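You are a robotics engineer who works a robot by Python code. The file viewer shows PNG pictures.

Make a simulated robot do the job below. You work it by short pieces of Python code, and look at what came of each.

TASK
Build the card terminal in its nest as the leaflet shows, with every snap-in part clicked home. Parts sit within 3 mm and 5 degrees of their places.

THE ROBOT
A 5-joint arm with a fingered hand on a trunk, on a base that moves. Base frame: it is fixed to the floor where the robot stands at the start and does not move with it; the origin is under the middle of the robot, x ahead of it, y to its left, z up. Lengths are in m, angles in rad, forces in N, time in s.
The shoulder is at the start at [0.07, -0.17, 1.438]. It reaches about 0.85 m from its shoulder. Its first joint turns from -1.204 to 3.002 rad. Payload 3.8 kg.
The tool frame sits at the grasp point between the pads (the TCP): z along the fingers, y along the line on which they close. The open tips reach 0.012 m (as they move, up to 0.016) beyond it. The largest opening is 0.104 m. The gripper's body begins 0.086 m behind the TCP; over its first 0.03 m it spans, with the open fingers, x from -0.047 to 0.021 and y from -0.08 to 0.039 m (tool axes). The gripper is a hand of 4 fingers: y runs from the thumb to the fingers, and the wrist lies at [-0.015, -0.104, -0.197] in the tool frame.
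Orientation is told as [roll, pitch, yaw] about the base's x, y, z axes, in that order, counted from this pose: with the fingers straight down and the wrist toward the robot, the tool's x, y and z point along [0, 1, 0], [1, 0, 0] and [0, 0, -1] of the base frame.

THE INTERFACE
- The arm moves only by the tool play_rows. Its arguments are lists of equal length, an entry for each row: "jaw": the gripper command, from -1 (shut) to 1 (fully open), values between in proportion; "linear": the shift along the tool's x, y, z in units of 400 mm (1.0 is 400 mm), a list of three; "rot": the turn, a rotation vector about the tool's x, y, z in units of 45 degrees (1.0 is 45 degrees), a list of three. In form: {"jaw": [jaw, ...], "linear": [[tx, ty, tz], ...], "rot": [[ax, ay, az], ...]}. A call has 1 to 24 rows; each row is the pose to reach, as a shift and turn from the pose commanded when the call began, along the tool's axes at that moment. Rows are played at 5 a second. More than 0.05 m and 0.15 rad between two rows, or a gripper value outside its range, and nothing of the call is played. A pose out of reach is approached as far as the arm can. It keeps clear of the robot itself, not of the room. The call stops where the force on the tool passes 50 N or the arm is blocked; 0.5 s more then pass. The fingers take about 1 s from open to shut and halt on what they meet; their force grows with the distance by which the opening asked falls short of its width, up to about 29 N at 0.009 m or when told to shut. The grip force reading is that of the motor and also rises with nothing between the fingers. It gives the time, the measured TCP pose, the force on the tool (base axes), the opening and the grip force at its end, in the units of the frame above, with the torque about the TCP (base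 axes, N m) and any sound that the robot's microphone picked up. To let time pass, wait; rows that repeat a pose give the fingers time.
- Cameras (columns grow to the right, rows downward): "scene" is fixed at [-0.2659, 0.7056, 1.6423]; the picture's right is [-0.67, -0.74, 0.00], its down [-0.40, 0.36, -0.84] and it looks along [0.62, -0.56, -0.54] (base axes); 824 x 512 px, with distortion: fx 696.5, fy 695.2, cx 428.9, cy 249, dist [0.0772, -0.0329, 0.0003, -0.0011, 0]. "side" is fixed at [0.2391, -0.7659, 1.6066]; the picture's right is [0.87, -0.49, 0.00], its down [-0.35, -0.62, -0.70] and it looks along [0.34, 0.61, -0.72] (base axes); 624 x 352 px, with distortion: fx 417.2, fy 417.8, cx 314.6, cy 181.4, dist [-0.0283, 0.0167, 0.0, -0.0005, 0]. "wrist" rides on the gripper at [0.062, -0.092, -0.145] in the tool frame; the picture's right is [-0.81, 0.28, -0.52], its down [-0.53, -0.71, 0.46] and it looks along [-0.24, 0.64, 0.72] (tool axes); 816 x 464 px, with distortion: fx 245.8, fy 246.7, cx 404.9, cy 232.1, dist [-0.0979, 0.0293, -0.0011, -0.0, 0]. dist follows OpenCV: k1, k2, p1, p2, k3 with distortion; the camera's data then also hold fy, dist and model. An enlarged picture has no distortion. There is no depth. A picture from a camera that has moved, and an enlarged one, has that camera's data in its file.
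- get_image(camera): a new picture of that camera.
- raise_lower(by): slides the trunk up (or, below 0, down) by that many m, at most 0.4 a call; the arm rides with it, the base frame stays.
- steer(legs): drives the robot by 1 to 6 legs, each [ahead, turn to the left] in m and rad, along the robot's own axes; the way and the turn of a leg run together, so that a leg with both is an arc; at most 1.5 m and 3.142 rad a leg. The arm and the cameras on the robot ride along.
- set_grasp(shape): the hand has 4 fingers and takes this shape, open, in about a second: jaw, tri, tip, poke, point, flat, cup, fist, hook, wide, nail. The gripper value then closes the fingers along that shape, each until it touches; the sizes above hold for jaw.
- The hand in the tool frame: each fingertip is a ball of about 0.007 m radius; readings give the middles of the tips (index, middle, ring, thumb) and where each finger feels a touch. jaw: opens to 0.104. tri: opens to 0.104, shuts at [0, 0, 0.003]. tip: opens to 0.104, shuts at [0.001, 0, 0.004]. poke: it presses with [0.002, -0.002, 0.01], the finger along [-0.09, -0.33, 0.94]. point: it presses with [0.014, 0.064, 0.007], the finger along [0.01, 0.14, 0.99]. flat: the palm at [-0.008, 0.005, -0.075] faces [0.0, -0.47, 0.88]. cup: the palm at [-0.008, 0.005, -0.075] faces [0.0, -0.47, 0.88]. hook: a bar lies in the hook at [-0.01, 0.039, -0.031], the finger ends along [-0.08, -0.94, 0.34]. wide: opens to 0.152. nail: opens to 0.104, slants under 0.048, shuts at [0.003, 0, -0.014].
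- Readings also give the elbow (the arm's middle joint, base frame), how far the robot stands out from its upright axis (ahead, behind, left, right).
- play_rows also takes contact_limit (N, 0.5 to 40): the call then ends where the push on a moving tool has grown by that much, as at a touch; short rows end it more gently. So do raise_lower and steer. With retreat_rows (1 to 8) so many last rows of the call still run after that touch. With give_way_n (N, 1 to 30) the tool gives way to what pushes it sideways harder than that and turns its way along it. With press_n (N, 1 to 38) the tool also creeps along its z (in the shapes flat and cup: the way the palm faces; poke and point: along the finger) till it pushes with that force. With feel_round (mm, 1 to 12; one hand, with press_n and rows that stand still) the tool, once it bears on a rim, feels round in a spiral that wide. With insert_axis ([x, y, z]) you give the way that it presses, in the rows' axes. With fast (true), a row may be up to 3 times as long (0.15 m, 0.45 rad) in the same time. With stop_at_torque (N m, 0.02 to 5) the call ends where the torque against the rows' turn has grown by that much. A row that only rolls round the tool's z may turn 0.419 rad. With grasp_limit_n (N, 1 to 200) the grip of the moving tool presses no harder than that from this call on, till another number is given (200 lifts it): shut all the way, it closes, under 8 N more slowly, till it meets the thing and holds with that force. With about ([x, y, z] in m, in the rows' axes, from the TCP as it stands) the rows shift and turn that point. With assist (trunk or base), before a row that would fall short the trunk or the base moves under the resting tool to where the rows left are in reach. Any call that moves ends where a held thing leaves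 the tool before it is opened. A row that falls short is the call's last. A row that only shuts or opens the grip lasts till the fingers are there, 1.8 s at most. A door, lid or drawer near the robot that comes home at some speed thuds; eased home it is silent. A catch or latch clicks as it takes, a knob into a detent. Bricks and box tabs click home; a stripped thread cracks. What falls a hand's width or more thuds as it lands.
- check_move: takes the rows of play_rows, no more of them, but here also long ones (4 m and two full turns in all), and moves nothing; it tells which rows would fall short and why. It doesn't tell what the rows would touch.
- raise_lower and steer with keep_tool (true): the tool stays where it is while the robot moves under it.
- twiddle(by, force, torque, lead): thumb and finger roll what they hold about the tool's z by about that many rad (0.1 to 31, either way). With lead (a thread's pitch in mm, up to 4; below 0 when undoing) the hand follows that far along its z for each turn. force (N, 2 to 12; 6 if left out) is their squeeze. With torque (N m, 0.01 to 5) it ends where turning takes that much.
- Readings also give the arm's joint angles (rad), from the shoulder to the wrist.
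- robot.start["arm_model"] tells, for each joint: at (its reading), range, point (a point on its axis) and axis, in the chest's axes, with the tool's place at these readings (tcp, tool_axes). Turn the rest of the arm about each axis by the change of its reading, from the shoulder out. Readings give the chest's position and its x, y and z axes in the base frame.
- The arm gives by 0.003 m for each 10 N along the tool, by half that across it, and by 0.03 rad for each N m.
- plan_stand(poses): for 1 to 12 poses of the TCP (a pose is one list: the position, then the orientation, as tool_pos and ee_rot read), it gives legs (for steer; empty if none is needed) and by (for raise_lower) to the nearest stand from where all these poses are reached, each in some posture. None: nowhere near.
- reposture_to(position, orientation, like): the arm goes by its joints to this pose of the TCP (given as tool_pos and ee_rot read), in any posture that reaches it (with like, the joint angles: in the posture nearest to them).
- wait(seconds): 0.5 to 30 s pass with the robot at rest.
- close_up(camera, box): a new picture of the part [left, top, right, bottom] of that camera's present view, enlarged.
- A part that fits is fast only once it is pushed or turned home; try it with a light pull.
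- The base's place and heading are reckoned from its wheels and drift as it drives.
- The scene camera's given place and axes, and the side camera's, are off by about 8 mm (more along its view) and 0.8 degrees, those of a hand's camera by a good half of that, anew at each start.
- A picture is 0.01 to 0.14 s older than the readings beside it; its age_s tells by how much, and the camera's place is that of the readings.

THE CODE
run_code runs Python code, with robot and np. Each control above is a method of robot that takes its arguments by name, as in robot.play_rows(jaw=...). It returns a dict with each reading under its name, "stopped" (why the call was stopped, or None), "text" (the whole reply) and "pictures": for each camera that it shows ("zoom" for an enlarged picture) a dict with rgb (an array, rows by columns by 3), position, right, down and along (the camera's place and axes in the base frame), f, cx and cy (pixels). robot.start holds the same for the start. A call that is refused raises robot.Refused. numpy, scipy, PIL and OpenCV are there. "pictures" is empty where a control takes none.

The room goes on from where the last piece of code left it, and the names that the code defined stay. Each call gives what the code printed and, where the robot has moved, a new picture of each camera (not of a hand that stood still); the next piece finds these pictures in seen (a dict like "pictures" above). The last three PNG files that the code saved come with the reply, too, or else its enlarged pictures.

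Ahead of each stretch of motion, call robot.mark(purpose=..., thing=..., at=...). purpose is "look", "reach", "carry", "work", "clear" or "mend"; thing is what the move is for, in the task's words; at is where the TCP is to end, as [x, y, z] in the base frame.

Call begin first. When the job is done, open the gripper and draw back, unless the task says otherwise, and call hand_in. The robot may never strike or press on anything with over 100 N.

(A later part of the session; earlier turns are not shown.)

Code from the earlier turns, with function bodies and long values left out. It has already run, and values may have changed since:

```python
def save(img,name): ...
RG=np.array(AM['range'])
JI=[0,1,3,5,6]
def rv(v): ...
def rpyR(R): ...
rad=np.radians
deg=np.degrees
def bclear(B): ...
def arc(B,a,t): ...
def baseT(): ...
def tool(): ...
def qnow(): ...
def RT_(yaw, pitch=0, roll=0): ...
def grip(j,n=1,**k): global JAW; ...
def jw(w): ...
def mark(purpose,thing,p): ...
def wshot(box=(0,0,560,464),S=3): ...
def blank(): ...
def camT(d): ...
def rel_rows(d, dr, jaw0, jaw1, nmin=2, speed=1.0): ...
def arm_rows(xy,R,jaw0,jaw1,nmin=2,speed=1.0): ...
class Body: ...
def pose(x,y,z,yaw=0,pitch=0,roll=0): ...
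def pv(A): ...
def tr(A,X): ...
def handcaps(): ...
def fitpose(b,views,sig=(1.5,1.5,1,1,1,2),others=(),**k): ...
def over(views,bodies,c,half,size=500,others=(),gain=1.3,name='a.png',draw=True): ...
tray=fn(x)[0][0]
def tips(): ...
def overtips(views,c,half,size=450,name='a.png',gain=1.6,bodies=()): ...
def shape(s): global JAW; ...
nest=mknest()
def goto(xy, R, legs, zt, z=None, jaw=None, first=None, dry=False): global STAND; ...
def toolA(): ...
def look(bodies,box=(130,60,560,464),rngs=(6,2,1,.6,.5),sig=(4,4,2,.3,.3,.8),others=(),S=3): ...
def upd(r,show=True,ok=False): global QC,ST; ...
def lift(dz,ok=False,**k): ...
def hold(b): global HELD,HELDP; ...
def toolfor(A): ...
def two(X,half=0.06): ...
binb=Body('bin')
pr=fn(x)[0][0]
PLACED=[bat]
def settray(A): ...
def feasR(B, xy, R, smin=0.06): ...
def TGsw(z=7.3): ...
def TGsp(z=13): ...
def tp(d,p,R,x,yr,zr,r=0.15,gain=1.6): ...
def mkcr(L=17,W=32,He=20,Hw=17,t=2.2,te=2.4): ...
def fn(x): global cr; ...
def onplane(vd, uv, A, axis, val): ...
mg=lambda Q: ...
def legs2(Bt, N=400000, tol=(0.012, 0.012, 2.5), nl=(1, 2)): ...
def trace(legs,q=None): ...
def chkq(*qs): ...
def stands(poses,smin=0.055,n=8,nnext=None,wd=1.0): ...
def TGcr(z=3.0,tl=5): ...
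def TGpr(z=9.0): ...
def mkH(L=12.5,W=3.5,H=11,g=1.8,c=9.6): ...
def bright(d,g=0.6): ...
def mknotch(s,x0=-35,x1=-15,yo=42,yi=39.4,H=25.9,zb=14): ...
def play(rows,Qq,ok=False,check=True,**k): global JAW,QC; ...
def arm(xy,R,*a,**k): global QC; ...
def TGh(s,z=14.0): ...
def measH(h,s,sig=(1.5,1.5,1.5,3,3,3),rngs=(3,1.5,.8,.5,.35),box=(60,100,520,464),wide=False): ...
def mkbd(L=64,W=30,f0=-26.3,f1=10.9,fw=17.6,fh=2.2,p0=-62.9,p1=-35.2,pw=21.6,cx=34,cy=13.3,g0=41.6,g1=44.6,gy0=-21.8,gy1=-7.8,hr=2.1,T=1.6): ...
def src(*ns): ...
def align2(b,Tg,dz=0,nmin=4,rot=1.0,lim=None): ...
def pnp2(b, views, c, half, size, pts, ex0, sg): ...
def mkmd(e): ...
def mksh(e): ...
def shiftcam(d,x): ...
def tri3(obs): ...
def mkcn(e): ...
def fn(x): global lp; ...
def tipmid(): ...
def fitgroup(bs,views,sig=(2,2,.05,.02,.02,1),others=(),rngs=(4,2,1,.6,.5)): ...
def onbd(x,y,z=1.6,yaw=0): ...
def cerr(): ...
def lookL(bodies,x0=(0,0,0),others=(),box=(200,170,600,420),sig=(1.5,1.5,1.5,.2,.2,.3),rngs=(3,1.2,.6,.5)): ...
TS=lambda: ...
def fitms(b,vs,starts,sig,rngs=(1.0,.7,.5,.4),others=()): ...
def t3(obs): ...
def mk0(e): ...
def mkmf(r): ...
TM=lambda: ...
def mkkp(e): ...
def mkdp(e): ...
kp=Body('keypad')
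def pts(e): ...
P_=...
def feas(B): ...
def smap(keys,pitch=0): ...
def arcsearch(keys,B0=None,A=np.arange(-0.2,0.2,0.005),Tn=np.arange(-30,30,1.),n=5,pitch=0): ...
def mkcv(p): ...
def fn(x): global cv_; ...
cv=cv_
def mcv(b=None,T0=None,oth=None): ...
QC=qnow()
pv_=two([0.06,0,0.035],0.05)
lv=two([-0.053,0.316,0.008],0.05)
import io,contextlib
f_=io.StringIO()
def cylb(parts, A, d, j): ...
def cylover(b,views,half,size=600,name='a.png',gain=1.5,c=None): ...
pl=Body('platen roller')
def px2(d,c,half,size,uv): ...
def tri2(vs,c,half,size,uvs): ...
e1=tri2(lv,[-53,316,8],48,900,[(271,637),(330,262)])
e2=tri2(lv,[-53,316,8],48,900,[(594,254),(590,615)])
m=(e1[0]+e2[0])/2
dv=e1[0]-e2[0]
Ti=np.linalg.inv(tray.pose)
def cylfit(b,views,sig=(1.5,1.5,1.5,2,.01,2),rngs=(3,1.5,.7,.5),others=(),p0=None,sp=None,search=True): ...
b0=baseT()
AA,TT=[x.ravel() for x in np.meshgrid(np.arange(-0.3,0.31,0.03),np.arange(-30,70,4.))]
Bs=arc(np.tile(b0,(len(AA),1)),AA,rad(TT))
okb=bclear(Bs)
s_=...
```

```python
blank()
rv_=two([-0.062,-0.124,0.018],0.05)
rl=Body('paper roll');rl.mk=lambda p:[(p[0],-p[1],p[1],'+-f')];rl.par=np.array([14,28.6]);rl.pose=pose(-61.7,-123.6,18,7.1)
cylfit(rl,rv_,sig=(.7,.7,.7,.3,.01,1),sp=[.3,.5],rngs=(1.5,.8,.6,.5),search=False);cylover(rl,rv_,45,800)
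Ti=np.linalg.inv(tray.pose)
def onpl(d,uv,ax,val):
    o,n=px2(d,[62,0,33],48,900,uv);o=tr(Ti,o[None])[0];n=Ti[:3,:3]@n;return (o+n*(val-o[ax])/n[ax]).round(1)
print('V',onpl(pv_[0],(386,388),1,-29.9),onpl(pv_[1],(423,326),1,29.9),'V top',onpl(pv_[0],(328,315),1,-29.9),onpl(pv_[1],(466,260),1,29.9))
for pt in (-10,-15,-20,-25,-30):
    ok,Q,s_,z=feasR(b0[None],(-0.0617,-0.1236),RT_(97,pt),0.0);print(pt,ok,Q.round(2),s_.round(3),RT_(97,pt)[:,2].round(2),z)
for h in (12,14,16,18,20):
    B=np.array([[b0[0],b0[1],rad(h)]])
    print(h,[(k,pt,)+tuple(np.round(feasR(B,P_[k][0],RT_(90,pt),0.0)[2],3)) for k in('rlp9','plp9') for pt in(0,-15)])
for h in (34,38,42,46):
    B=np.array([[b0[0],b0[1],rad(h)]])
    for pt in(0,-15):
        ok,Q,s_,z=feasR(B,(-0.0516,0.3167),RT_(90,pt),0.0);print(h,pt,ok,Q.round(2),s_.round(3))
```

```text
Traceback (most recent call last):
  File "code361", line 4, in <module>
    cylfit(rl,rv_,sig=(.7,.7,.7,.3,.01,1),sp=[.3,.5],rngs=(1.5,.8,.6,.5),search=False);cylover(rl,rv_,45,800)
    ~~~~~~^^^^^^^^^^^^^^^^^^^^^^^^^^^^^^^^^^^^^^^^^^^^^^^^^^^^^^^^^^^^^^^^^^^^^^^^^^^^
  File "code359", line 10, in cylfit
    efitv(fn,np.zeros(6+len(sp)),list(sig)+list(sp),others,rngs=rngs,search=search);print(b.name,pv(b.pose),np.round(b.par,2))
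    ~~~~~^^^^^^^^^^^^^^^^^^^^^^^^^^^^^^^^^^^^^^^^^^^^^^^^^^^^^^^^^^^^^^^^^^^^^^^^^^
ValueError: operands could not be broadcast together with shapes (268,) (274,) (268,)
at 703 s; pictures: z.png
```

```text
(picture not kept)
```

```python
blank()
def cylb(parts,A,d,j):
    c=tr(np.linalg.inv(A),np.array(d['position'])[None]*1e3)[0];b=Body('cyl');b.view=j;b.pose=A;ph=np.arctan2(c[2],c[0]);D=np.hypot(c[0],c[2])
    for r,y0,y1,ends in parts:
        for s in(1,-1):
            a=ph+s*np.arccos(r/D);b.seg((r*np.cos(a),y0+.8,r*np.sin(a)),(r*np.cos(a),y1-.8,r*np.sin(a)))
        for y,sg in((y0,-1),(y1,1)):
            if ('-' if sg<0 else '+') not in ends: continue
            face=sg*(d['side'] if 'side' in d else c[1])>0;n=21 if r>8 else 5
            for a in list(ph+np.linspace(-1.2,1.2,n))+(list(ph+np.pi+np.linspace(-1.2,1.2,n)) if face and 'f' in ends else []):
                p=np.array([r*np.cos(a),y,r*np.sin(a)]);t=np.array([-np.sin(a),0,np.cos(a)])*.3;b.seg(p-t,p+t)
    return b
rl.par=np.array([14,28.6]);rl.pose=pose(-61.7,-123.6,18,7.1)
cylfit(rl,rv_,sig=(.7,.7,.7,.3,.01,1),sp=[.3,.5],rngs=(1.5,.8,.6,.5),search=False);cylover(rl,rv_,45,800)
Ti=np.linalg.inv(tray.pose)
def onpl(d,uv,ax,val):
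    o,n=px2(d,[62,0,33],48,900,uv);o=tr(Ti,o[None])[0];n=Ti[:3,:3]@n;return (o+n*(val-o[ax])/n[ax]).round(1)
print('V',onpl(pv_[0],(386,388),1,-29.9),onpl(pv_[1],(423,326),1,29.9),'V top',onpl(pv_[0],(328,315),1,-29.9),onpl(pv_[1],(466,260),1,29.9))
for pt in (-10,-15,-20,-25,-30):
    ok,Q,s_,z=feasR(b0[None],(-0.0617,-0.1236),RT_(97,pt),0.0);print(pt,ok,Q.round(2),s_.round(3),RT_(97,pt)[:,2].round(2),z)
for h in (12,14,16,18,20):
    B=np.array([[b0[0],b0[1],rad(h)]])
    print(h,[(k,pt,float(np.round(feasR(B,P_[k][0],RT_(90,pt),0.0)[2][0],3))) for k in('rlp9','plp9') for pt in(0,-15)])
for h in (34,38,42,46):
    B=np.array([[b0[0],b0[1],rad(h)]])
    for pt in(0,-15):
        ok,Q,s_,z=feasR(B,(-0.0516,0.3167),RT_(90,pt),0.0);print(h,pt,ok,Q.round(2),s_.round(3))
```

```text
fit [((137, 123), 'inl 118', '0.03'), ((137, 135), 'inl 134', '0.02')] sd [0.05 0.06 0.08 0.15 0.02 0.12 0.03 0.06]
paper roll [ -61.61 -123.55   17.94    7.12    0.01   -0.07] [13.99 28.55]
V [ 84.9 -29.9   5. ] [85.2 29.9  4.7] V top [ 92.  -29.9  12.5] [91.6 29.9 10.6]
-10 [False] [[-1.11  1.9   1.51  0.74  0.47]] [0.123] [ 0.17  0.02 -0.98] [-0.4197]
-15 [False] [[-1.08  1.83  1.54  0.69  0.38]] [0.124] [ 0.26  0.03 -0.97] [-0.4239]
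-20 [False] [[-1.05  1.76  1.56  0.65  0.28]] [0.125] [ 0.34  0.04 -0.94] [-0.4275]
-25 [False] [[-1.02  1.69  1.58  0.62  0.19]] [0.126] [ 0.42  0.05 -0.91] [-0.4304]
-30 [False] [[-0.99  1.61  1.59  0.6   0.09]] [0.127] [ 0.5   0.06 -0.87] [-0.433]
12 [('rlp9', 0, 0.054), ('rlp9', -15, 0.098), ('plp9', 0, 0.091), ('plp9', -15, 0.112)]
14 [('rlp9', 0, 0.082), ('rlp9', -15, 0.107), ('plp9', 0, 0.103), ('plp9', -15, 0.117)]
16 [('rlp9', 0, 0.096), ('rlp9', -15, 0.113), ('plp9', 0, 0.11), ('plp9', -15, 0.119)]
18 [('rlp9', 0, 0.104), ('rlp9', -15, 0.116), ('plp9', 0, 0.114), ('plp9', -15, 0.121)]
20 [('rlp9', 0, 0.108), ('rlp9', -15, 0.118), ('plp9', 0, 0.116), ('plp9', -15, 0.122)]
34 0 [ True] [[-0.46  2.42  2.38  0.05  1.75]] [0.042]
34 -15 [False] [[-0.43  2.48  2.56 -0.32  1.65]] [0.04]
38 0 [ True] [[-0.71  2.23  2.37 -0.15  1.54]] [0.081]
38 -15 [False] [[-0.67  2.24  2.56 -0.53  1.42]] [0.059]
42 0 [ True] [[-0.83  2.06  2.33 -0.22  1.4 ]] [0.092]
42 -15 [False] [[-0.79  2.03  2.53 -0.6   1.23]] [0.061]
46 0 [ True] [[-0.91  1.91  2.28 -0.25  1.29]] [0.095]
46 -15 [False] [[-0.86  1.81  2.48 -0.63  1.06]] [0.061]
at 703 s; pictures: z.png, a.png
```

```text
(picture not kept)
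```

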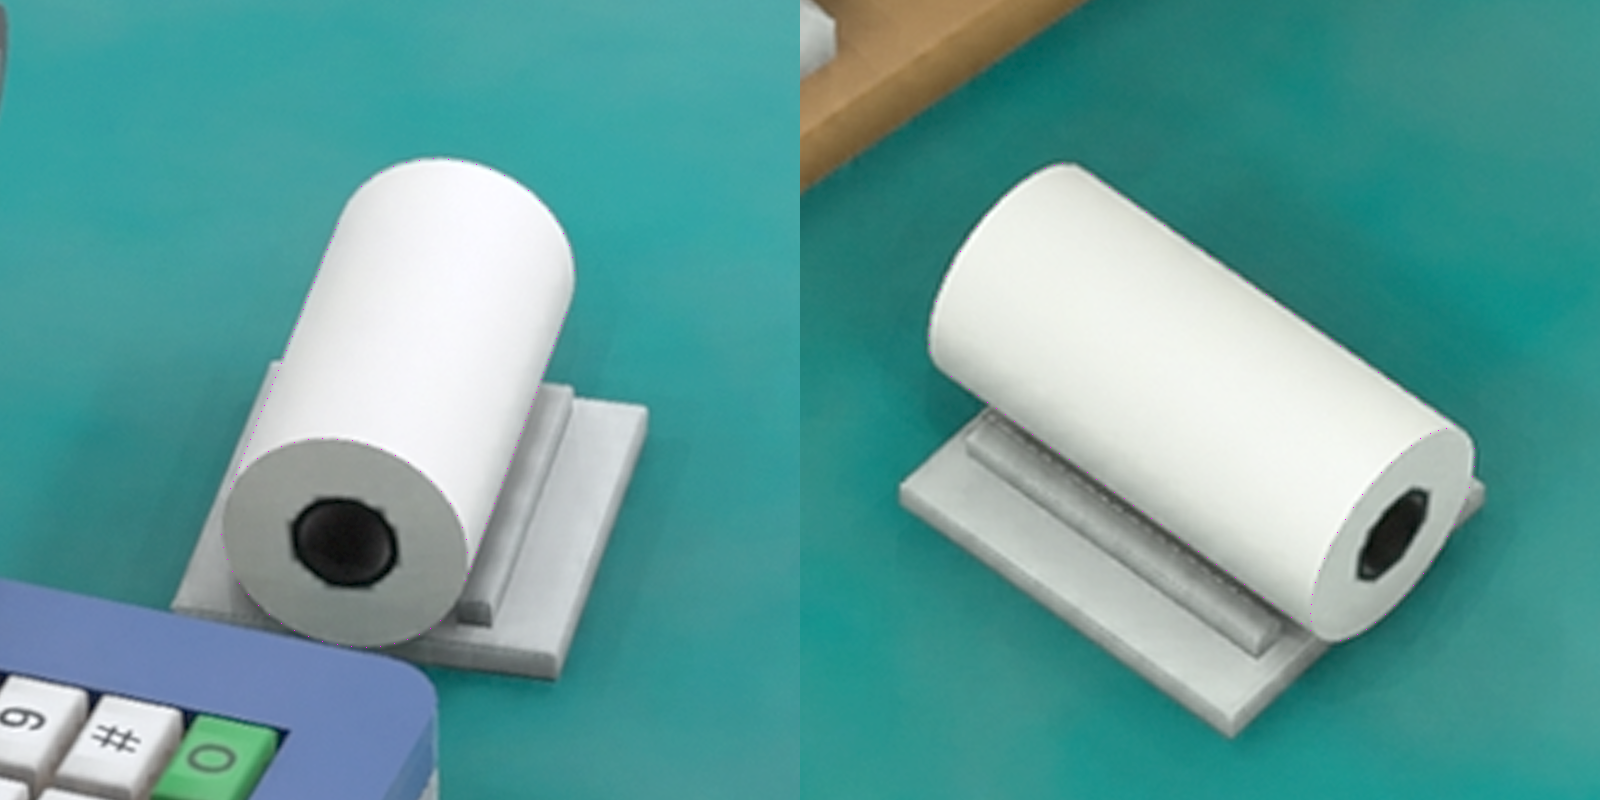

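```python
blank()
Rk=RT_(97.1,-18);pin=rl.pose[:3,3]+[0,0,9.0];pk=pin-Rk@np.array([0.2,-0.5,3.7]);print(pk)
rows,zs,Qq=arm_rows(pk[:2]/1e3,Rk,1,jw(0.066));print((zs*1e3).round(0),Qq[-1].round(2),robot.check_move(**rows)['text'][:60])
QS=QC.copy();QC=Qq[-1].copy()
try:
    rows2,dz2,Qq2=rel_rows(np.array([0.0745,0])-pk[:2]/1e3,np.array([0,0,rad(-7)]),-1,-1);print((dz2*1e3).round(0),len(dz2),Qq2[-1].round(2))
finally: QC=QS
```

```text
[ -62.6141 -123.1679   30.5253]
[83. 69. 43. 20.  8.  4.] [-1.06  1.79  1.55  0.67  0.32] every row is in reach
fingertips at the last pose, as now be
[  0.   3.  13.  29.  51.  80. 115. 152. 184. 198.] 10 [-0.64  2.2   1.74  0.58  0.97]
at 703 s; pictures: scene, wrist, side, z.png
```

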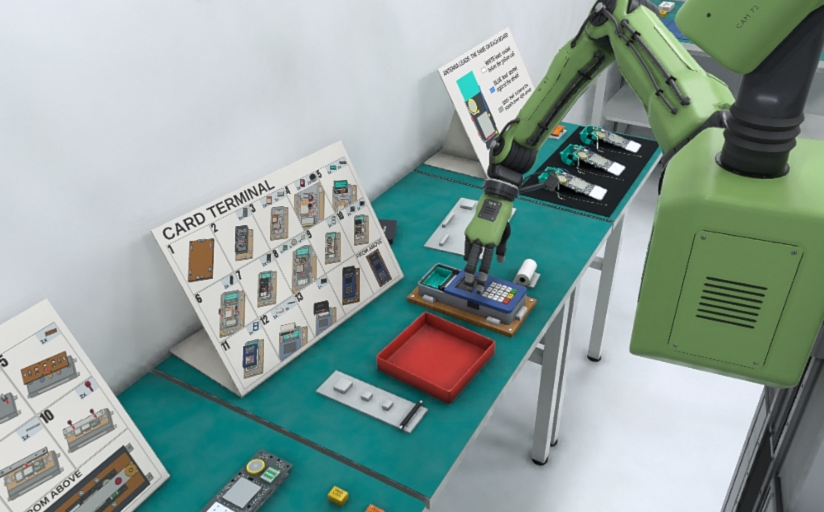

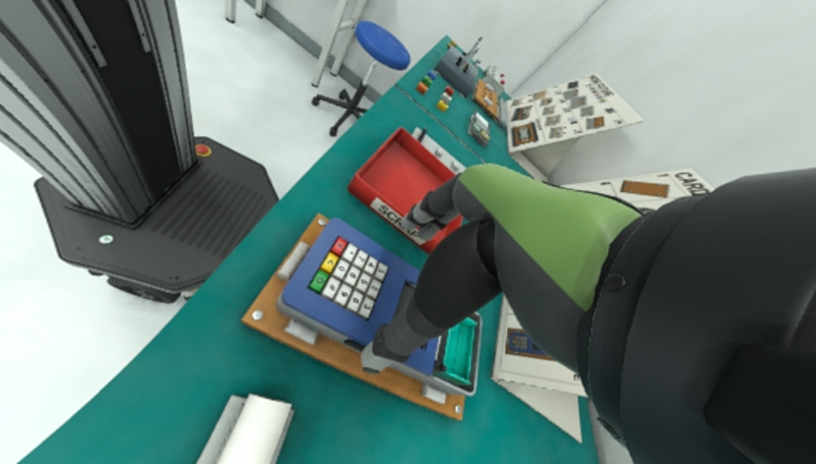

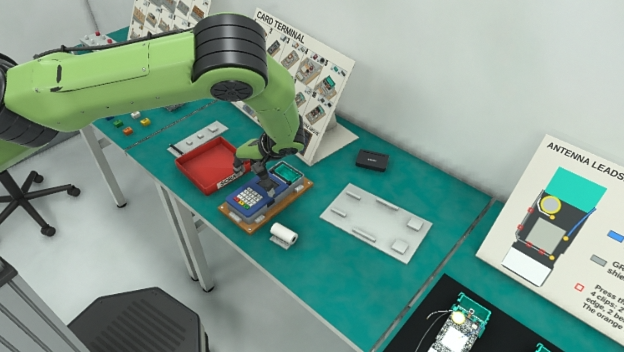

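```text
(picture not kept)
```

```python
blank()
mark('reach','paper roll',pk/1e3)
shape('tip')
arm(pk[:2]/1e3,Rk,jw(0.065),zmin=0.058)
w=wshot((150,60,540,440),3);a=camT(w);a['caps']=handcaps()
rl.vb=[cylb(rl.mk(rl.par),rl.pose,a,-1)]
v=look([tray,nest,cv,rl.vb[0]],box=(150,60,540,440),rngs=(5,3,1.5,.7,.5),sig=(2,2,2,.3,.3,.5),S=3)
print(tr(np.linalg.inv(rl.pose),np.r_[[tool()[0]*1e3],tips()[[0,3]]]).round(1));print(ST['fingertips'])
overtips([v]+two(rl.pose[:3,3]/1e3+[0,0,.02],0.06),rl.pose[:3,3]+[0,0,15],60,size=600,bodies=[rl.vb[0]])
```

```text
t=703.9 tcp [-30.2  -0.7  83.1] rpy [-1.26 -0.52 90.46] F [-0.5, 0.2, -0.9] w 0.0909 gf 0.0  
[[0.0005, 0.0581, 0.0022], [-0.0094, -0.0042, -0.0419], [-0.0242, -0.007, -0.0569], [-0.0007, -0.0588, 0.0017]]
t=706.9 tcp [ -62.6 -122.7   57.1] rpy [-18.05  -0.11  96.99] F [-0.7, -1.1, -0.4] w 0.0682 gf 2.3  
fit [((685, 620), 'inl 565', '0.06')] sd [0.14 0.1  0.19 0.07 0.09 0.05]
cam moved [-0.17 -0.02 -0.33  0.23  0.1  -0.07]
tcp moved by [-0.17 -0.02 -0.33] turn [ 0.23  0.1  -0.07]
[[ -1.1   1.   38.8]
 [ -0.1  40.   35.2]
 [ -0.1 -39.3  36. ]]
[[0.0003, 0.039, 0.0038], [-0.0091, -0.0038, -0.0478], [-0.0242, -0.007, -0.0569], [-0.0002, -0.0403, 0.0029]]
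at 707 s; pictures: scene, wrist, side, z.png, a.png
```

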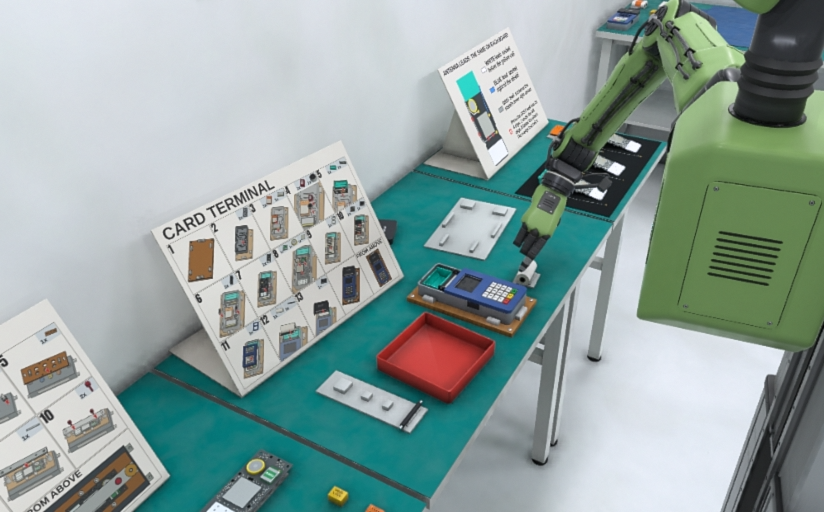

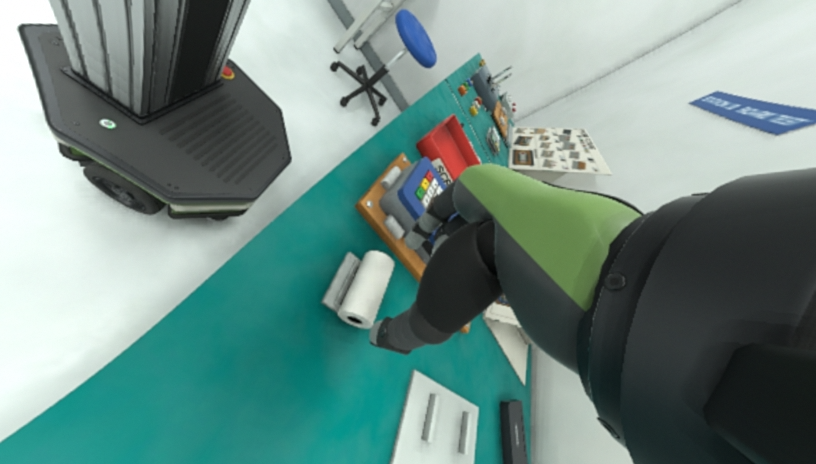

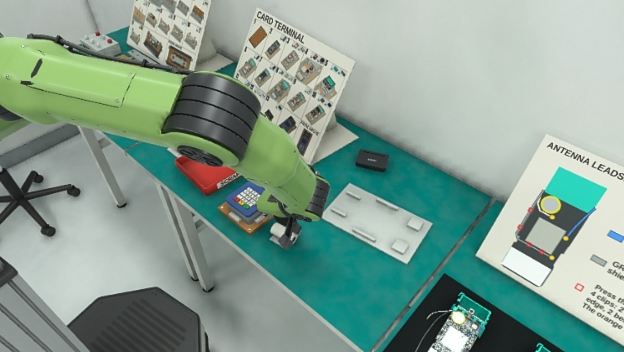

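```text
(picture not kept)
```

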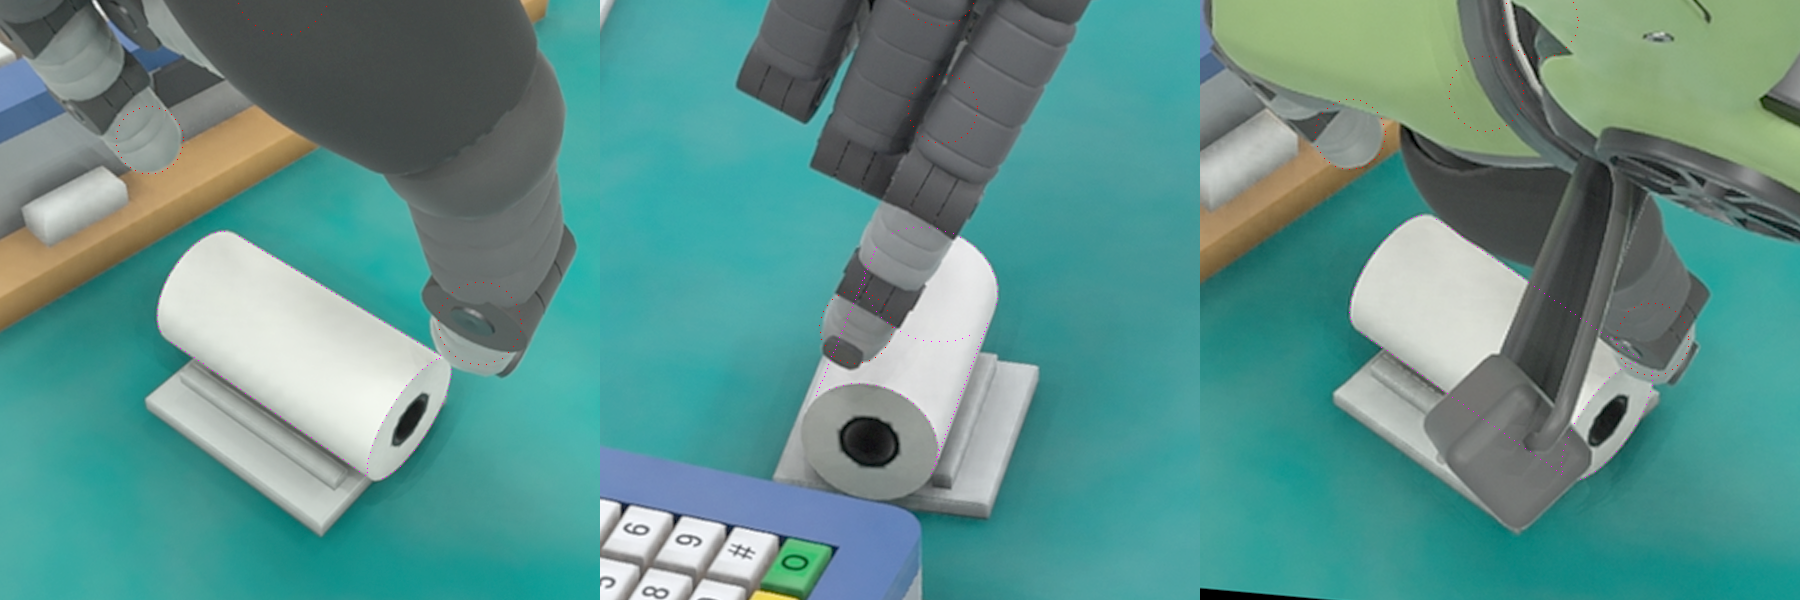

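```python
blank()
lift(-0.0265,contact_limit=3)
grip(-1,2,grasp_limit_n=6);print(ST['touch'],ST['fingertips'])
def inh_cyl(b,box,S=5,sig=(1.5,1.5,1.5,2,.01,2),rngs=(3,1.5,.7,.5),search=True):
    a=camT(wshot(box,S));a['caps']=handcaps();cylfit(b,[a],sig=sig,rngs=rngs,search=search);return a
a=inh_cyl(rl,(320,200,470,380))
print(tr(np.linalg.inv(rl.pose),tr(toolA(),np.array([t for t in ST['touch'] if t])*1e3)).round(1))
```

```text
t=709.1 tcp [ -62.3 -122.7   30.6] rpy [-17.7   -0.17  96.86] F [-1.1, 0.2, -0.3] w 0.0693 gf 0.1  
t=710.9 tcp [ -62.1 -122.8   30.7] rpy [-17.7   -0.17  96.86] F [0.1, 0.2, -0.4] w 0.0517 gf 6.0  {'mean force': [0.0, -0.07, 0.05]}
[[-0.0002, 0.0274, 0.0041], None, None, [0.0008, -0.0295, 0.003]] [[0.0001, 0.032, 0.0041], [-0.0086, -0.0042, -0.0541], [-0.0254, -0.0063, -0.0621], [0.0, -0.0364, 0.0034]]
fit [((95, 94), 'inl 94', '0.01')] sd [0.21 0.23 0.31 0.33 0.02 0.2 ]
paper roll [ -61.98 -125.96   19.15    7.43    0.07   -0.53] [13.99 28.55]
[[  2.   30.5   8.1]
 [  0.1 -26.4   8.2]]
at 711 s; pictures: scene, wrist, side, z.png
```

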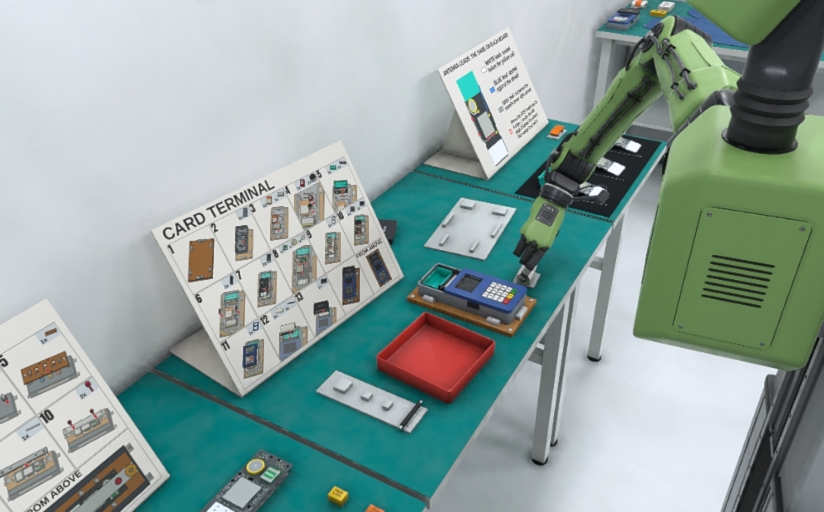

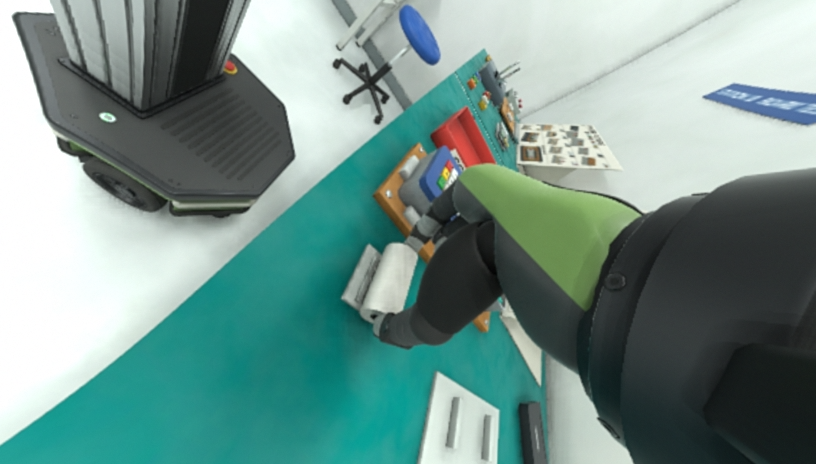

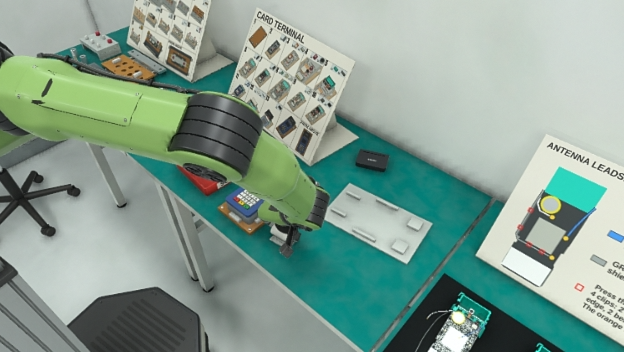

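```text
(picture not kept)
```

```python
blank()
cylfit(rl,[a]+two(rl.pose[:3,3]/1e3,0.05)[:1],sig=(1.5,1.5,1.5,1,.01,1),rngs=(2,1,.7,.5))
HELD=np.linalg.inv(toolA())@rl.pose;HELDP=np.array([np.r_[tr(HELD,np.array([[0,y,0.]]))[0]/1e3,0.014] for y in(-28,0,28)]);print(pv(HELD))
Tr=tray.pose@pose(75.4,0,19);p_,R_=toolfor(Tr@pose(0,0,22));print(p_,deg(rpyR(R_)))
for t in (0,6,10,14,18):
    try: print(t,end=' ');goto(p_[:2],R_,[[0,rad(t+.01)]],0.085,dry=True)
    except Exception as e: print(e)
```

```text
fit [((95, 94), 'inl 94', '0.02'), ((99, 77), 'inl 70', '0.05')] sd [0.08 0.12 0.15 0.3  0.02 0.17]
paper roll [ -61.9  -125.89   19.05    7.42    0.06   -0.47] [13.99 28.55]
[  3.71  -3.12  11.08 179.41 -17.77 179.53]
[0.0762 0.0034 0.0626] [-17.6847  -0.6058  89.6176]
0 clear arm-first 0.178 drive-first 0.178 pre 0.054 z end 0.290 rows 9 q [-0.63  2.2   1.74  0.59  0.99] via [0.08 0.  ]
6 clear arm-first 0.140 drive-first 0.140 pre 0.054 z end 0.192 rows 6 q [-0.8   2.    1.7   0.47  0.82] via [ 0.05 -0.05]
10 clear arm-first 0.120 drive-first 0.120 pre 0.054 z end 0.150 rows 4 q [-0.86  1.88  1.66  0.45  0.74] via [ 0.03 -0.09]
14 clear arm-first 0.103 drive-first 0.103 pre 0.054 z end 0.117 rows 4 q [-0.91  1.77  1.61  0.45  0.67] via [ 0.   -0.12]
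18 clear arm-first 0.088 drive-first 0.088 pre 0.054 z end 0.089 rows 5 q [-0.94  1.66  1.55  0.45  0.62] via [-0.03 -0.15]
at 711 s; pictures: z.png
```

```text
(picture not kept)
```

```python
blank()
mark('carry','paper roll',toolfor(Tr@pose(0,0,4))[0])
goto(p_[:2],R_,[[0,rad(18)]],0.080,z=0.070,first='drive');print(ST['touch'])
def mcyl(b,box=(150,100,560,460),wide=False,sig=(1.5,1.5,1.5,2,.01,2),rngs=(3,1.5,.7,.5),c=None):
    fv=two([0.0,0,0.04],0.115);oth=[o for o in PLACED]
    P0=tray.pose.copy();fitpose(tray,fv,sig=(.4,.4,.03,.02,.02,.25),rngs=(1.5,.6,.5),others=[nest]+oth,show=False);A=tray.pose;tray.pose=P0;settray(A)
    ob=Body('o');r_,h_=b.par[0],b.par[1];ob.occ(-r_*.85,r_*.85,-h_,h_,-r_*.85,r_*.85);ob.pose=toolA()@HELD
    v=look([tray,nest,cv],box,S=4,sig=(6,6,2,.3,.3,1) if wide else (1.5,1.5,1.5,.25,.25,.3),rngs=(14,4,1.5,.6,.5) if wide else (4,1.5,.6,.5),others=[ob,kp])
    b.pose=toolA()@HELD;vs=[v]+two(b.pose[:3,3]/1e3,0.055)
    cylfit(b,vs,sig=sig,rngs=rngs,others=[tray,cv,cr,pr]);print('in shell',pv(np.linalg.inv(tray.pose)@b.pose));return vs
vs=mcyl(rl,wide=True);cylover(rl,vs,50,600)
```

```text
clear arm-first 0.086 drive-first 0.086 pre 0.049 z end 0.084 rows 5 q [-0.94  1.66  1.56  0.45  0.62] via [-0.03 -0.15]
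base [-0.4728  0.2504] 28.0 None
t=716.1 tcp [74.3  3.9 71. ] rpy [-17.88  -0.52  89.59] F [-0.4, -0.7, -1.0] w 0.0518 gf 6.0  
[[-0.0002, 0.0271, 0.0043], None, None, [0.0009, -0.0303, 0.0027]]
tray [ 0.59  0.2  10.01  0.18  0.08 -0.04]
fit [((807, 765), 'inl 725', '0.04')] sd [0.05 0.07 0.1  0.06 0.06 0.03]
cam moved [-1.4  -1.73 -1.1   0.22  0.14 -0.24]
tcp moved by [-1.4  -1.73 -1.1 ] turn [ 0.22  0.14 -0.24]
fit [((99, 98), 'inl 98', '0.04'), ((75, 73), 'inl 73', '0.06'), ((76, 54), 'inl 39', '0.19')] sd [0.06 0.07 0.08 0.22 0.02 0.13]
paper roll [73.15  0.43 58.11 -0.35 -0.11  0.82] [13.99 28.55]
in shell [72.49 -0.02 48.2  -0.53 -0.19  0.86]
at 716 s; pictures: scene, wrist, side, z.png, a.png
```

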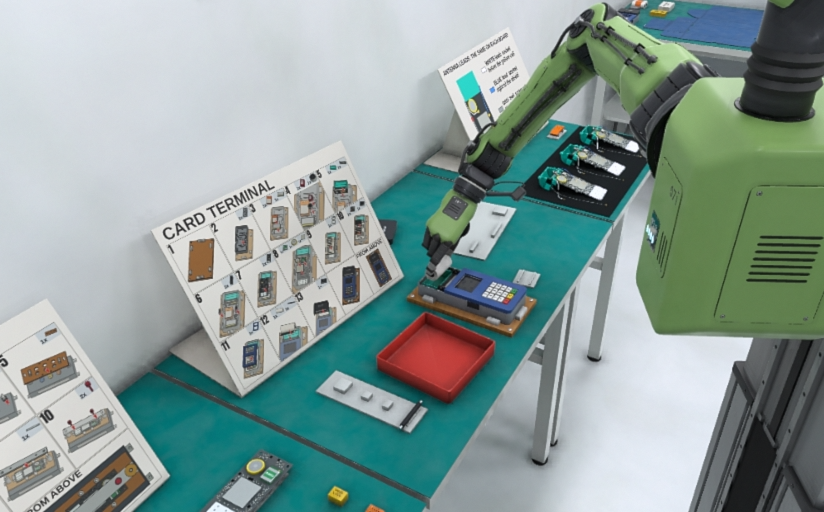

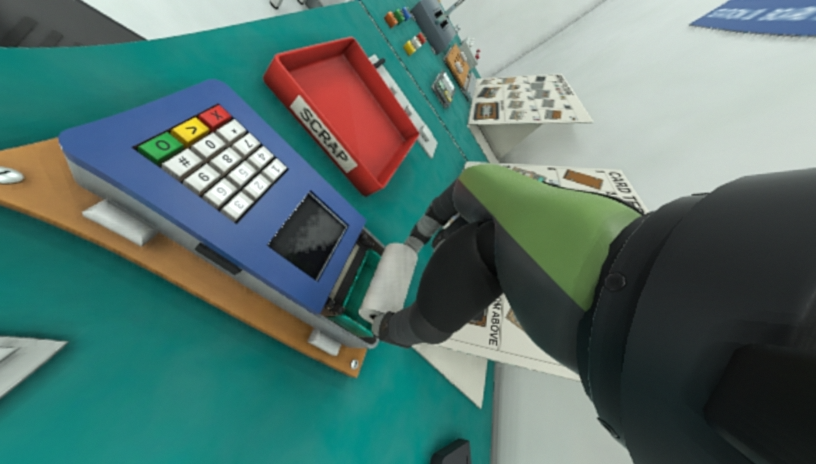

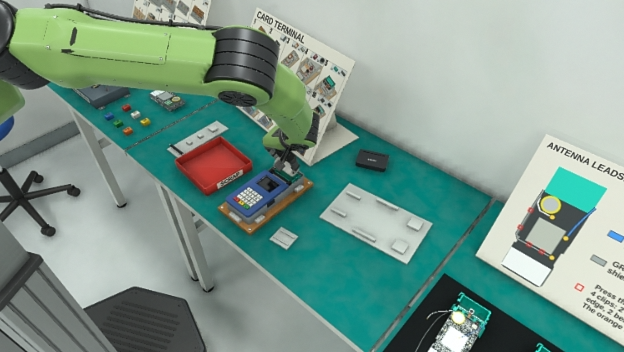

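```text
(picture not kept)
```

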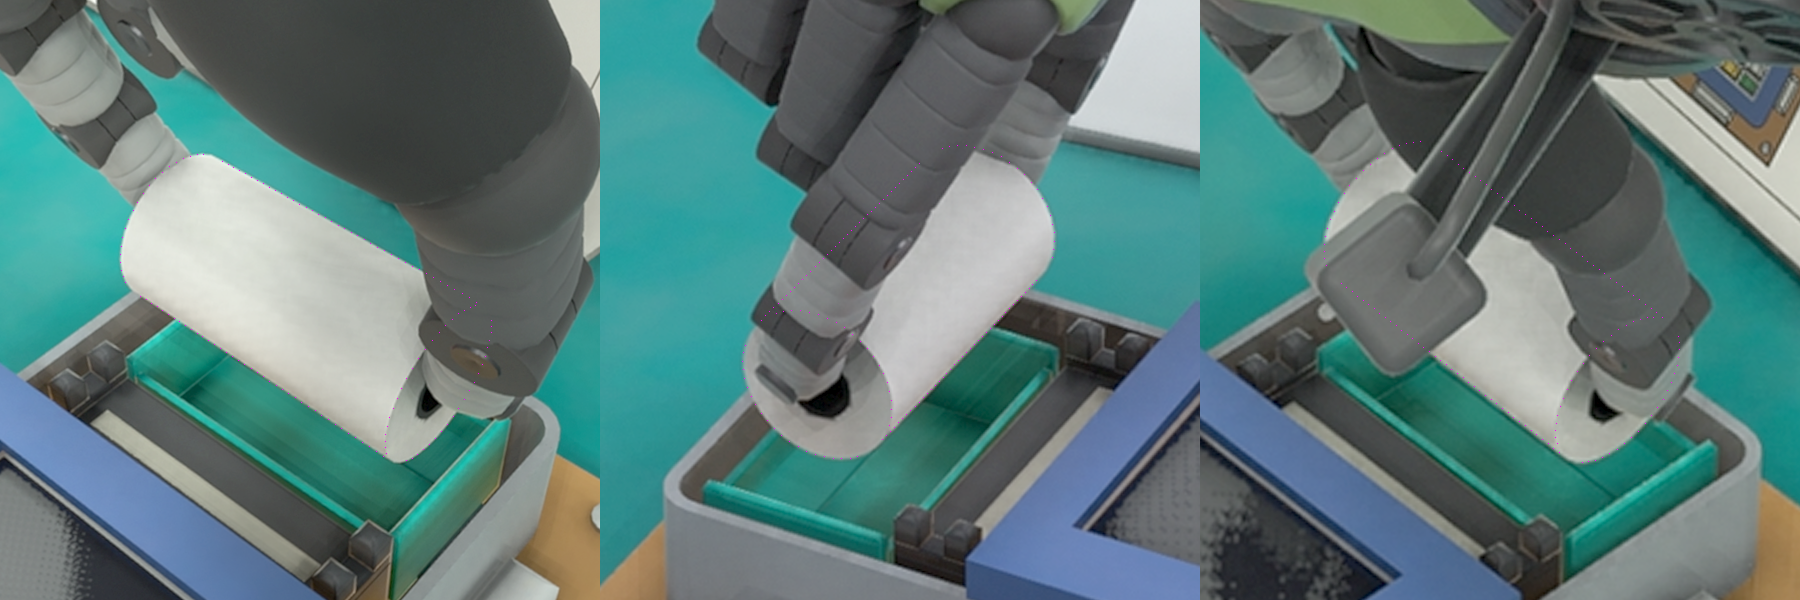

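```python
blank()
def holdc(b):
    global HELD
    HELD=np.linalg.inv(toolA())@b.pose
holdc(rl);Tr=tray.pose@pose(75.4,0,19)
align2(rl,Tr,dz=20,lim=3)
vs=mcyl(rl);print(ST['touch'])
```

```text
align by [ 2.89  0.19 -9.23] [-0.86  0.19  0.53]
t=718.4 tcp [76.1  1.9 59.5] rpy [-17.25   0.29  89.92] F [0.3, -0.4, -0.1] w 0.0518 gf 6.2  
tray [ 0.69  0.2  10.01  0.18  0.08 -0.04]
fit [((772, 724), 'inl 687', '0.04')] sd [0.04 0.06 0.11 0.06 0.07 0.03]
cam moved [ 0.78  0.7  -0.07  0.08  0.11  0.04]
tcp moved by [ 0.78  0.7  -0.07] turn [0.08 0.11 0.04]
fit [((90, 90), 'inl 90', '0.03'), ((70, 69), 'inl 64', '0.17'), ((80, 66), 'inl 37', '0.24')] sd [0.06 0.08 0.09 0.24 0.02 0.14]
paper roll [76.11  0.15 49.16  0.08  0.52 -0.08] [13.99 28.55]
in shell [75.37 -0.31 39.26 -0.1   0.45 -0.04]
[[-0.0002, 0.0267, 0.0036], None, None, [0.0, -0.0296, 0.0029]]
at 718 s; pictures: scene, wrist, side, z.png
```

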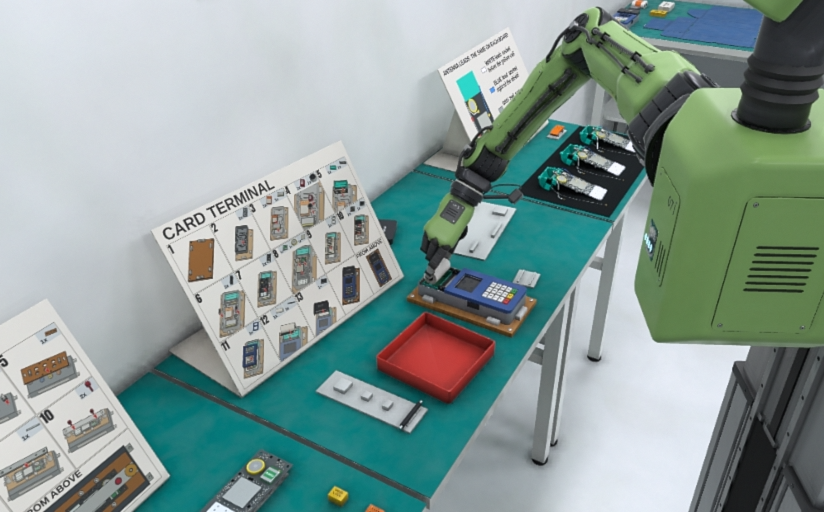

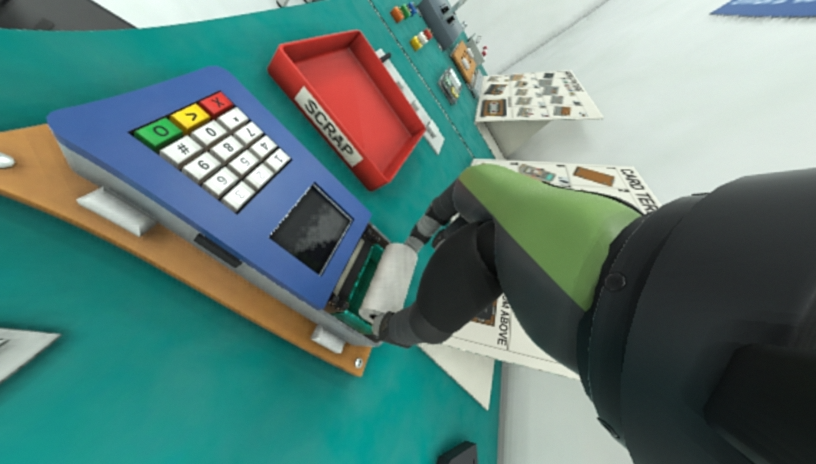

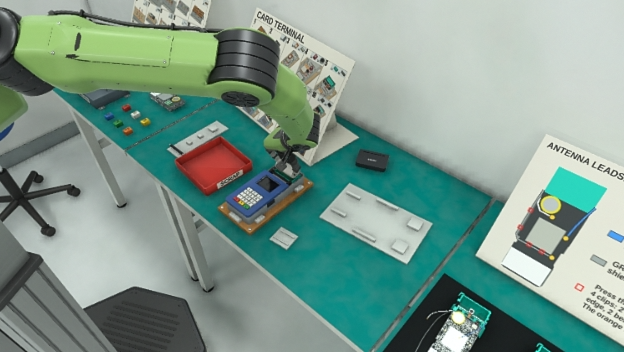

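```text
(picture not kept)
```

```python
blank()
holdc(rl)
lift(-0.016,ok=True,contact_limit=2);print(ST['touch'])
vs=mcyl(rl);cylover(rl,vs,50,600)
```

```text
t=719.9 tcp [77.1  3.7 44.3] rpy [-17.25   0.29  89.95] F [-0.6, -0.3, 0.1] w 0.0518 gf 5.8  
[[0.0001, 0.0275, 0.004], None, None, [0.0013, -0.0311, 0.0047]]
tray [ 0.7   0.09 10.01  0.14  0.08 -0.03]
fit [((749, 713), 'inl 673', '0.04')] sd [0.03 0.05 0.09 0.06 0.07 0.03]
cam moved [-1.17 -0.45  1.19  0.13  0.18  0.04]
tcp moved by [-1.17 -0.45  1.19] turn [0.13 0.18 0.04]
fit [((82, 82), 'inl 78', '0.08'), ((46, 45), 'inl 44', '0.03'), ((63, 42), 'inl 31', '0.13')] sd [0.07 0.1  0.11 0.26 0.02 0.16]
paper roll [75.62  0.66 33.18  0.25  0.52 -0.4 ] [13.99 28.55]
in shell [74.89  0.37 23.27  0.1   0.44 -0.36]
at 720 s; pictures: scene, wrist, side, z.png, a.png
```

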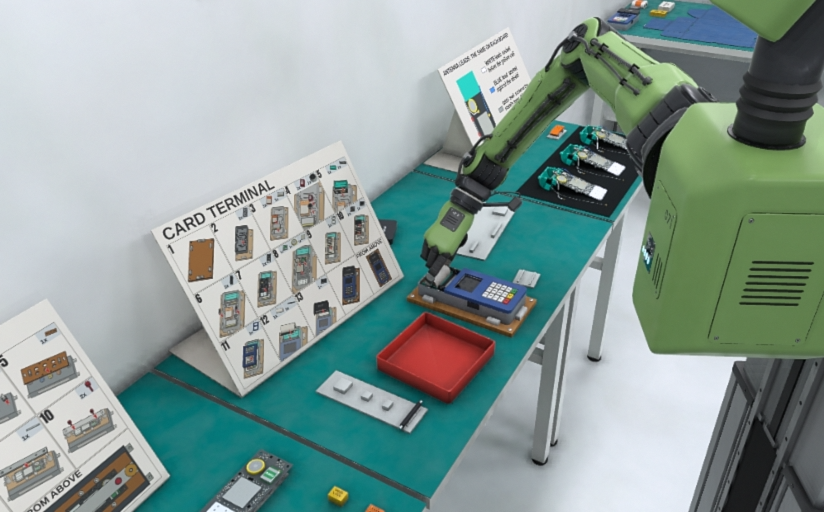

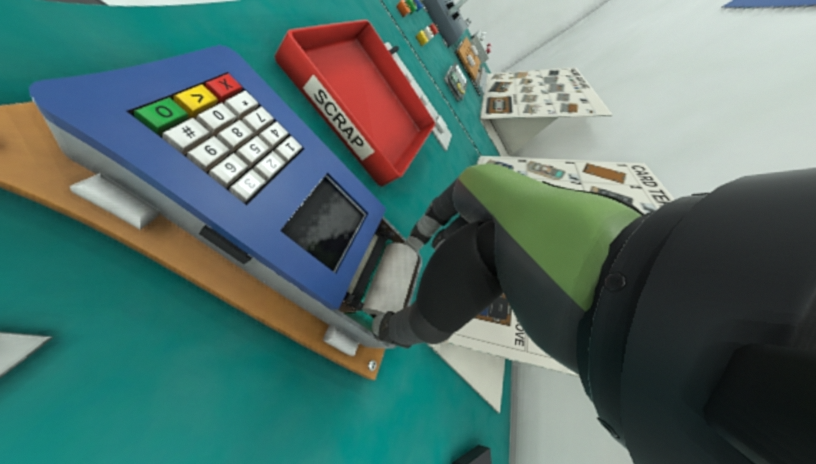

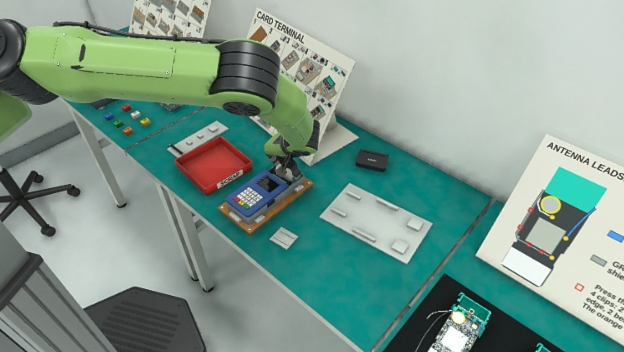

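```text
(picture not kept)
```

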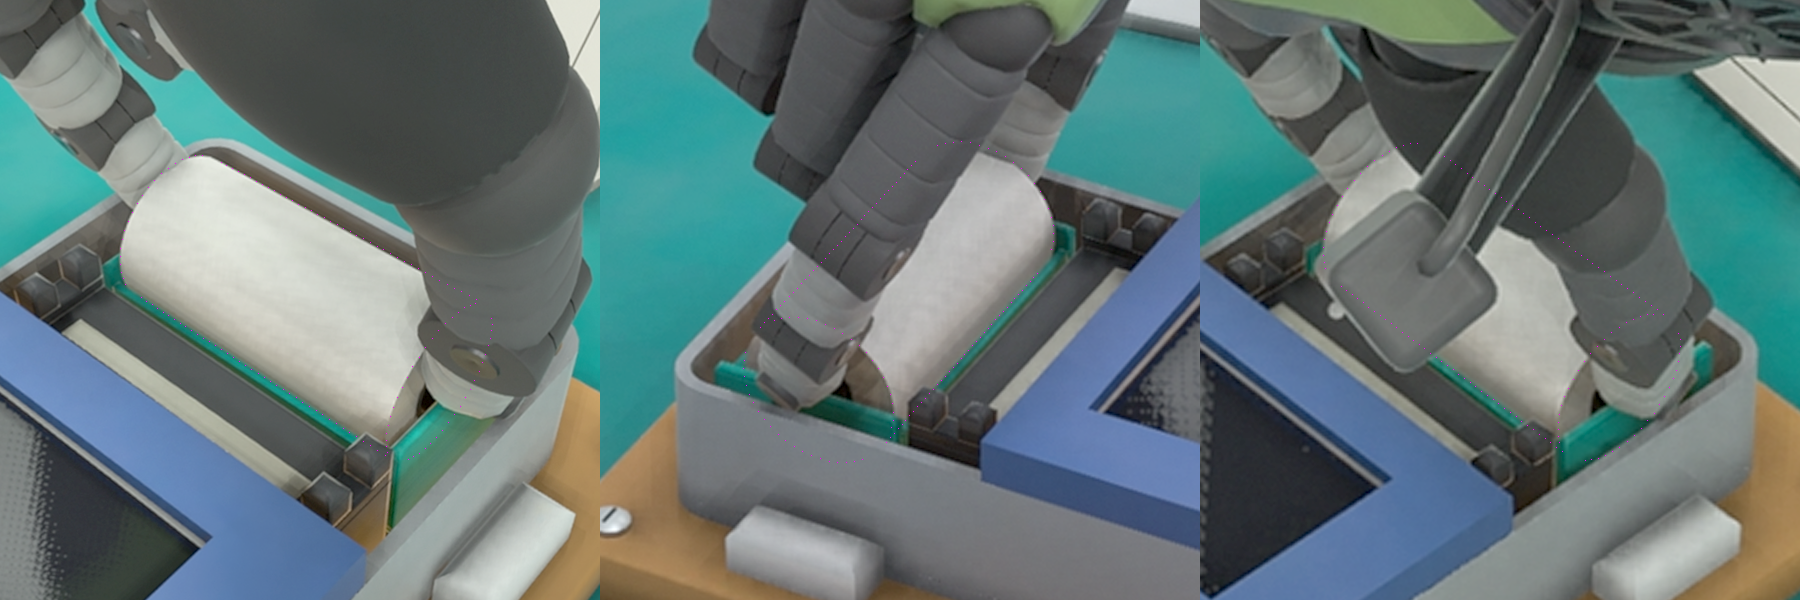

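```python
blank()
mark('clear','paper roll',tool()[0]+[0,0,0.02])
grip(jw(0.061),1);print(ST.get('touch'))
lift(0.016);hold(None);QC=qnow()
rl.pose=tray.pose@pose(75.4,0,19);holdc(rl)
vs=mcyl(rl);cylover(rl,vs,50,600)
```

```text
t=722.1 tcp [76.5  3.4 47.3] rpy [-17.25   0.34  89.88] F [-0.6, 2.3, 6.0] w 0.0594 gf 0.2  {'mean force': [0.03, 0.76, 2.37]}
[[0.0036, 0.0367, 0.0111], None, None, [0.0053, -0.0425, 0.0109]]
t=723.1 tcp [77.   2.2 60.6] rpy [-17.19   0.34  89.94] F [-0.4, -0.8, -0.1] w 0.0617 gf 0.1  
tray [ 0.6   0.29 10.01  0.22  0.09 -0.03]
fit [((842, 796), 'inl 744', '0.04')] sd [0.04 0.06 0.07 0.06 0.05 0.03]
cam moved [-0.39 -0.65  0.35  0.17  0.17 -0.16]
tcp moved by [-0.39 -0.65  0.35] turn [ 0.17  0.17 -0.16]
fit [((67, 66), 'inl 66', '0.03'), ((51, 51), 'inl 48', '0.04'), ((59, 44), 'inl 32', '0.16')] sd [0.07 0.07 0.08 0.16 0.02 0.18]
paper roll [75.83  1.26 28.86  0.08  0.08 -0.01] [13.99 28.55]
in shell [75.21  0.67 18.96 -0.14 -0.01  0.03]
at 723 s; pictures: scene, wrist, side, z.png, a.png
```

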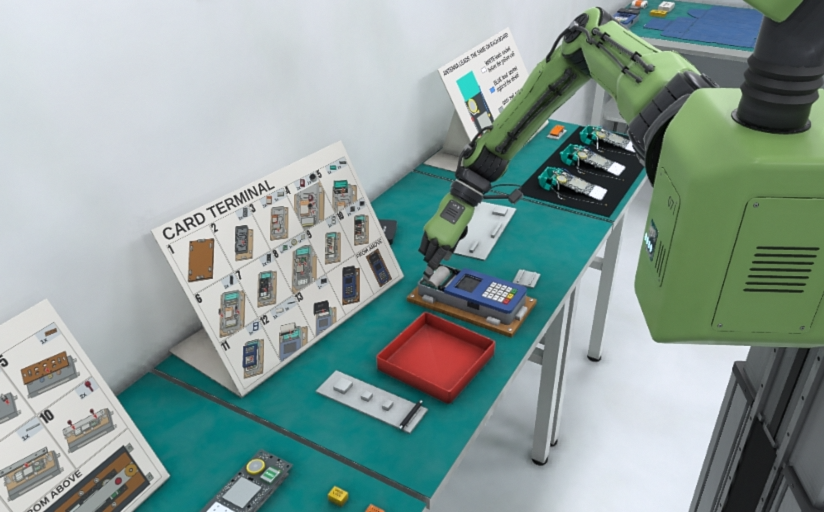

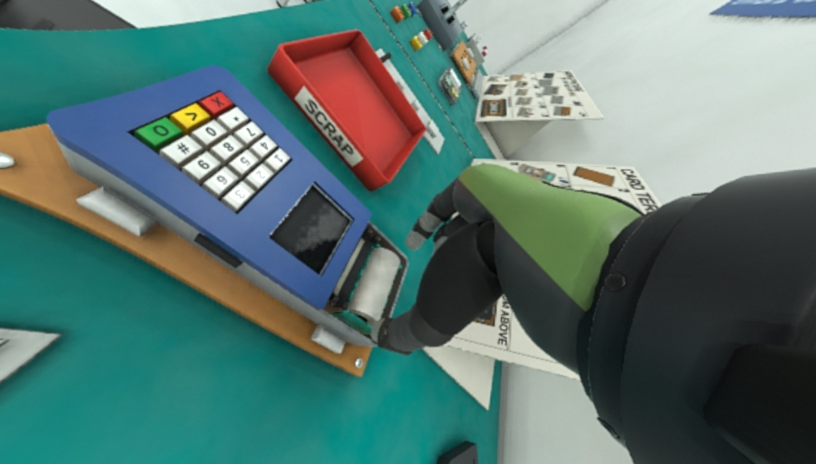

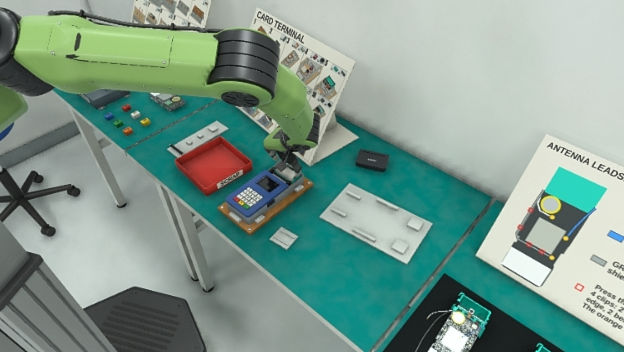

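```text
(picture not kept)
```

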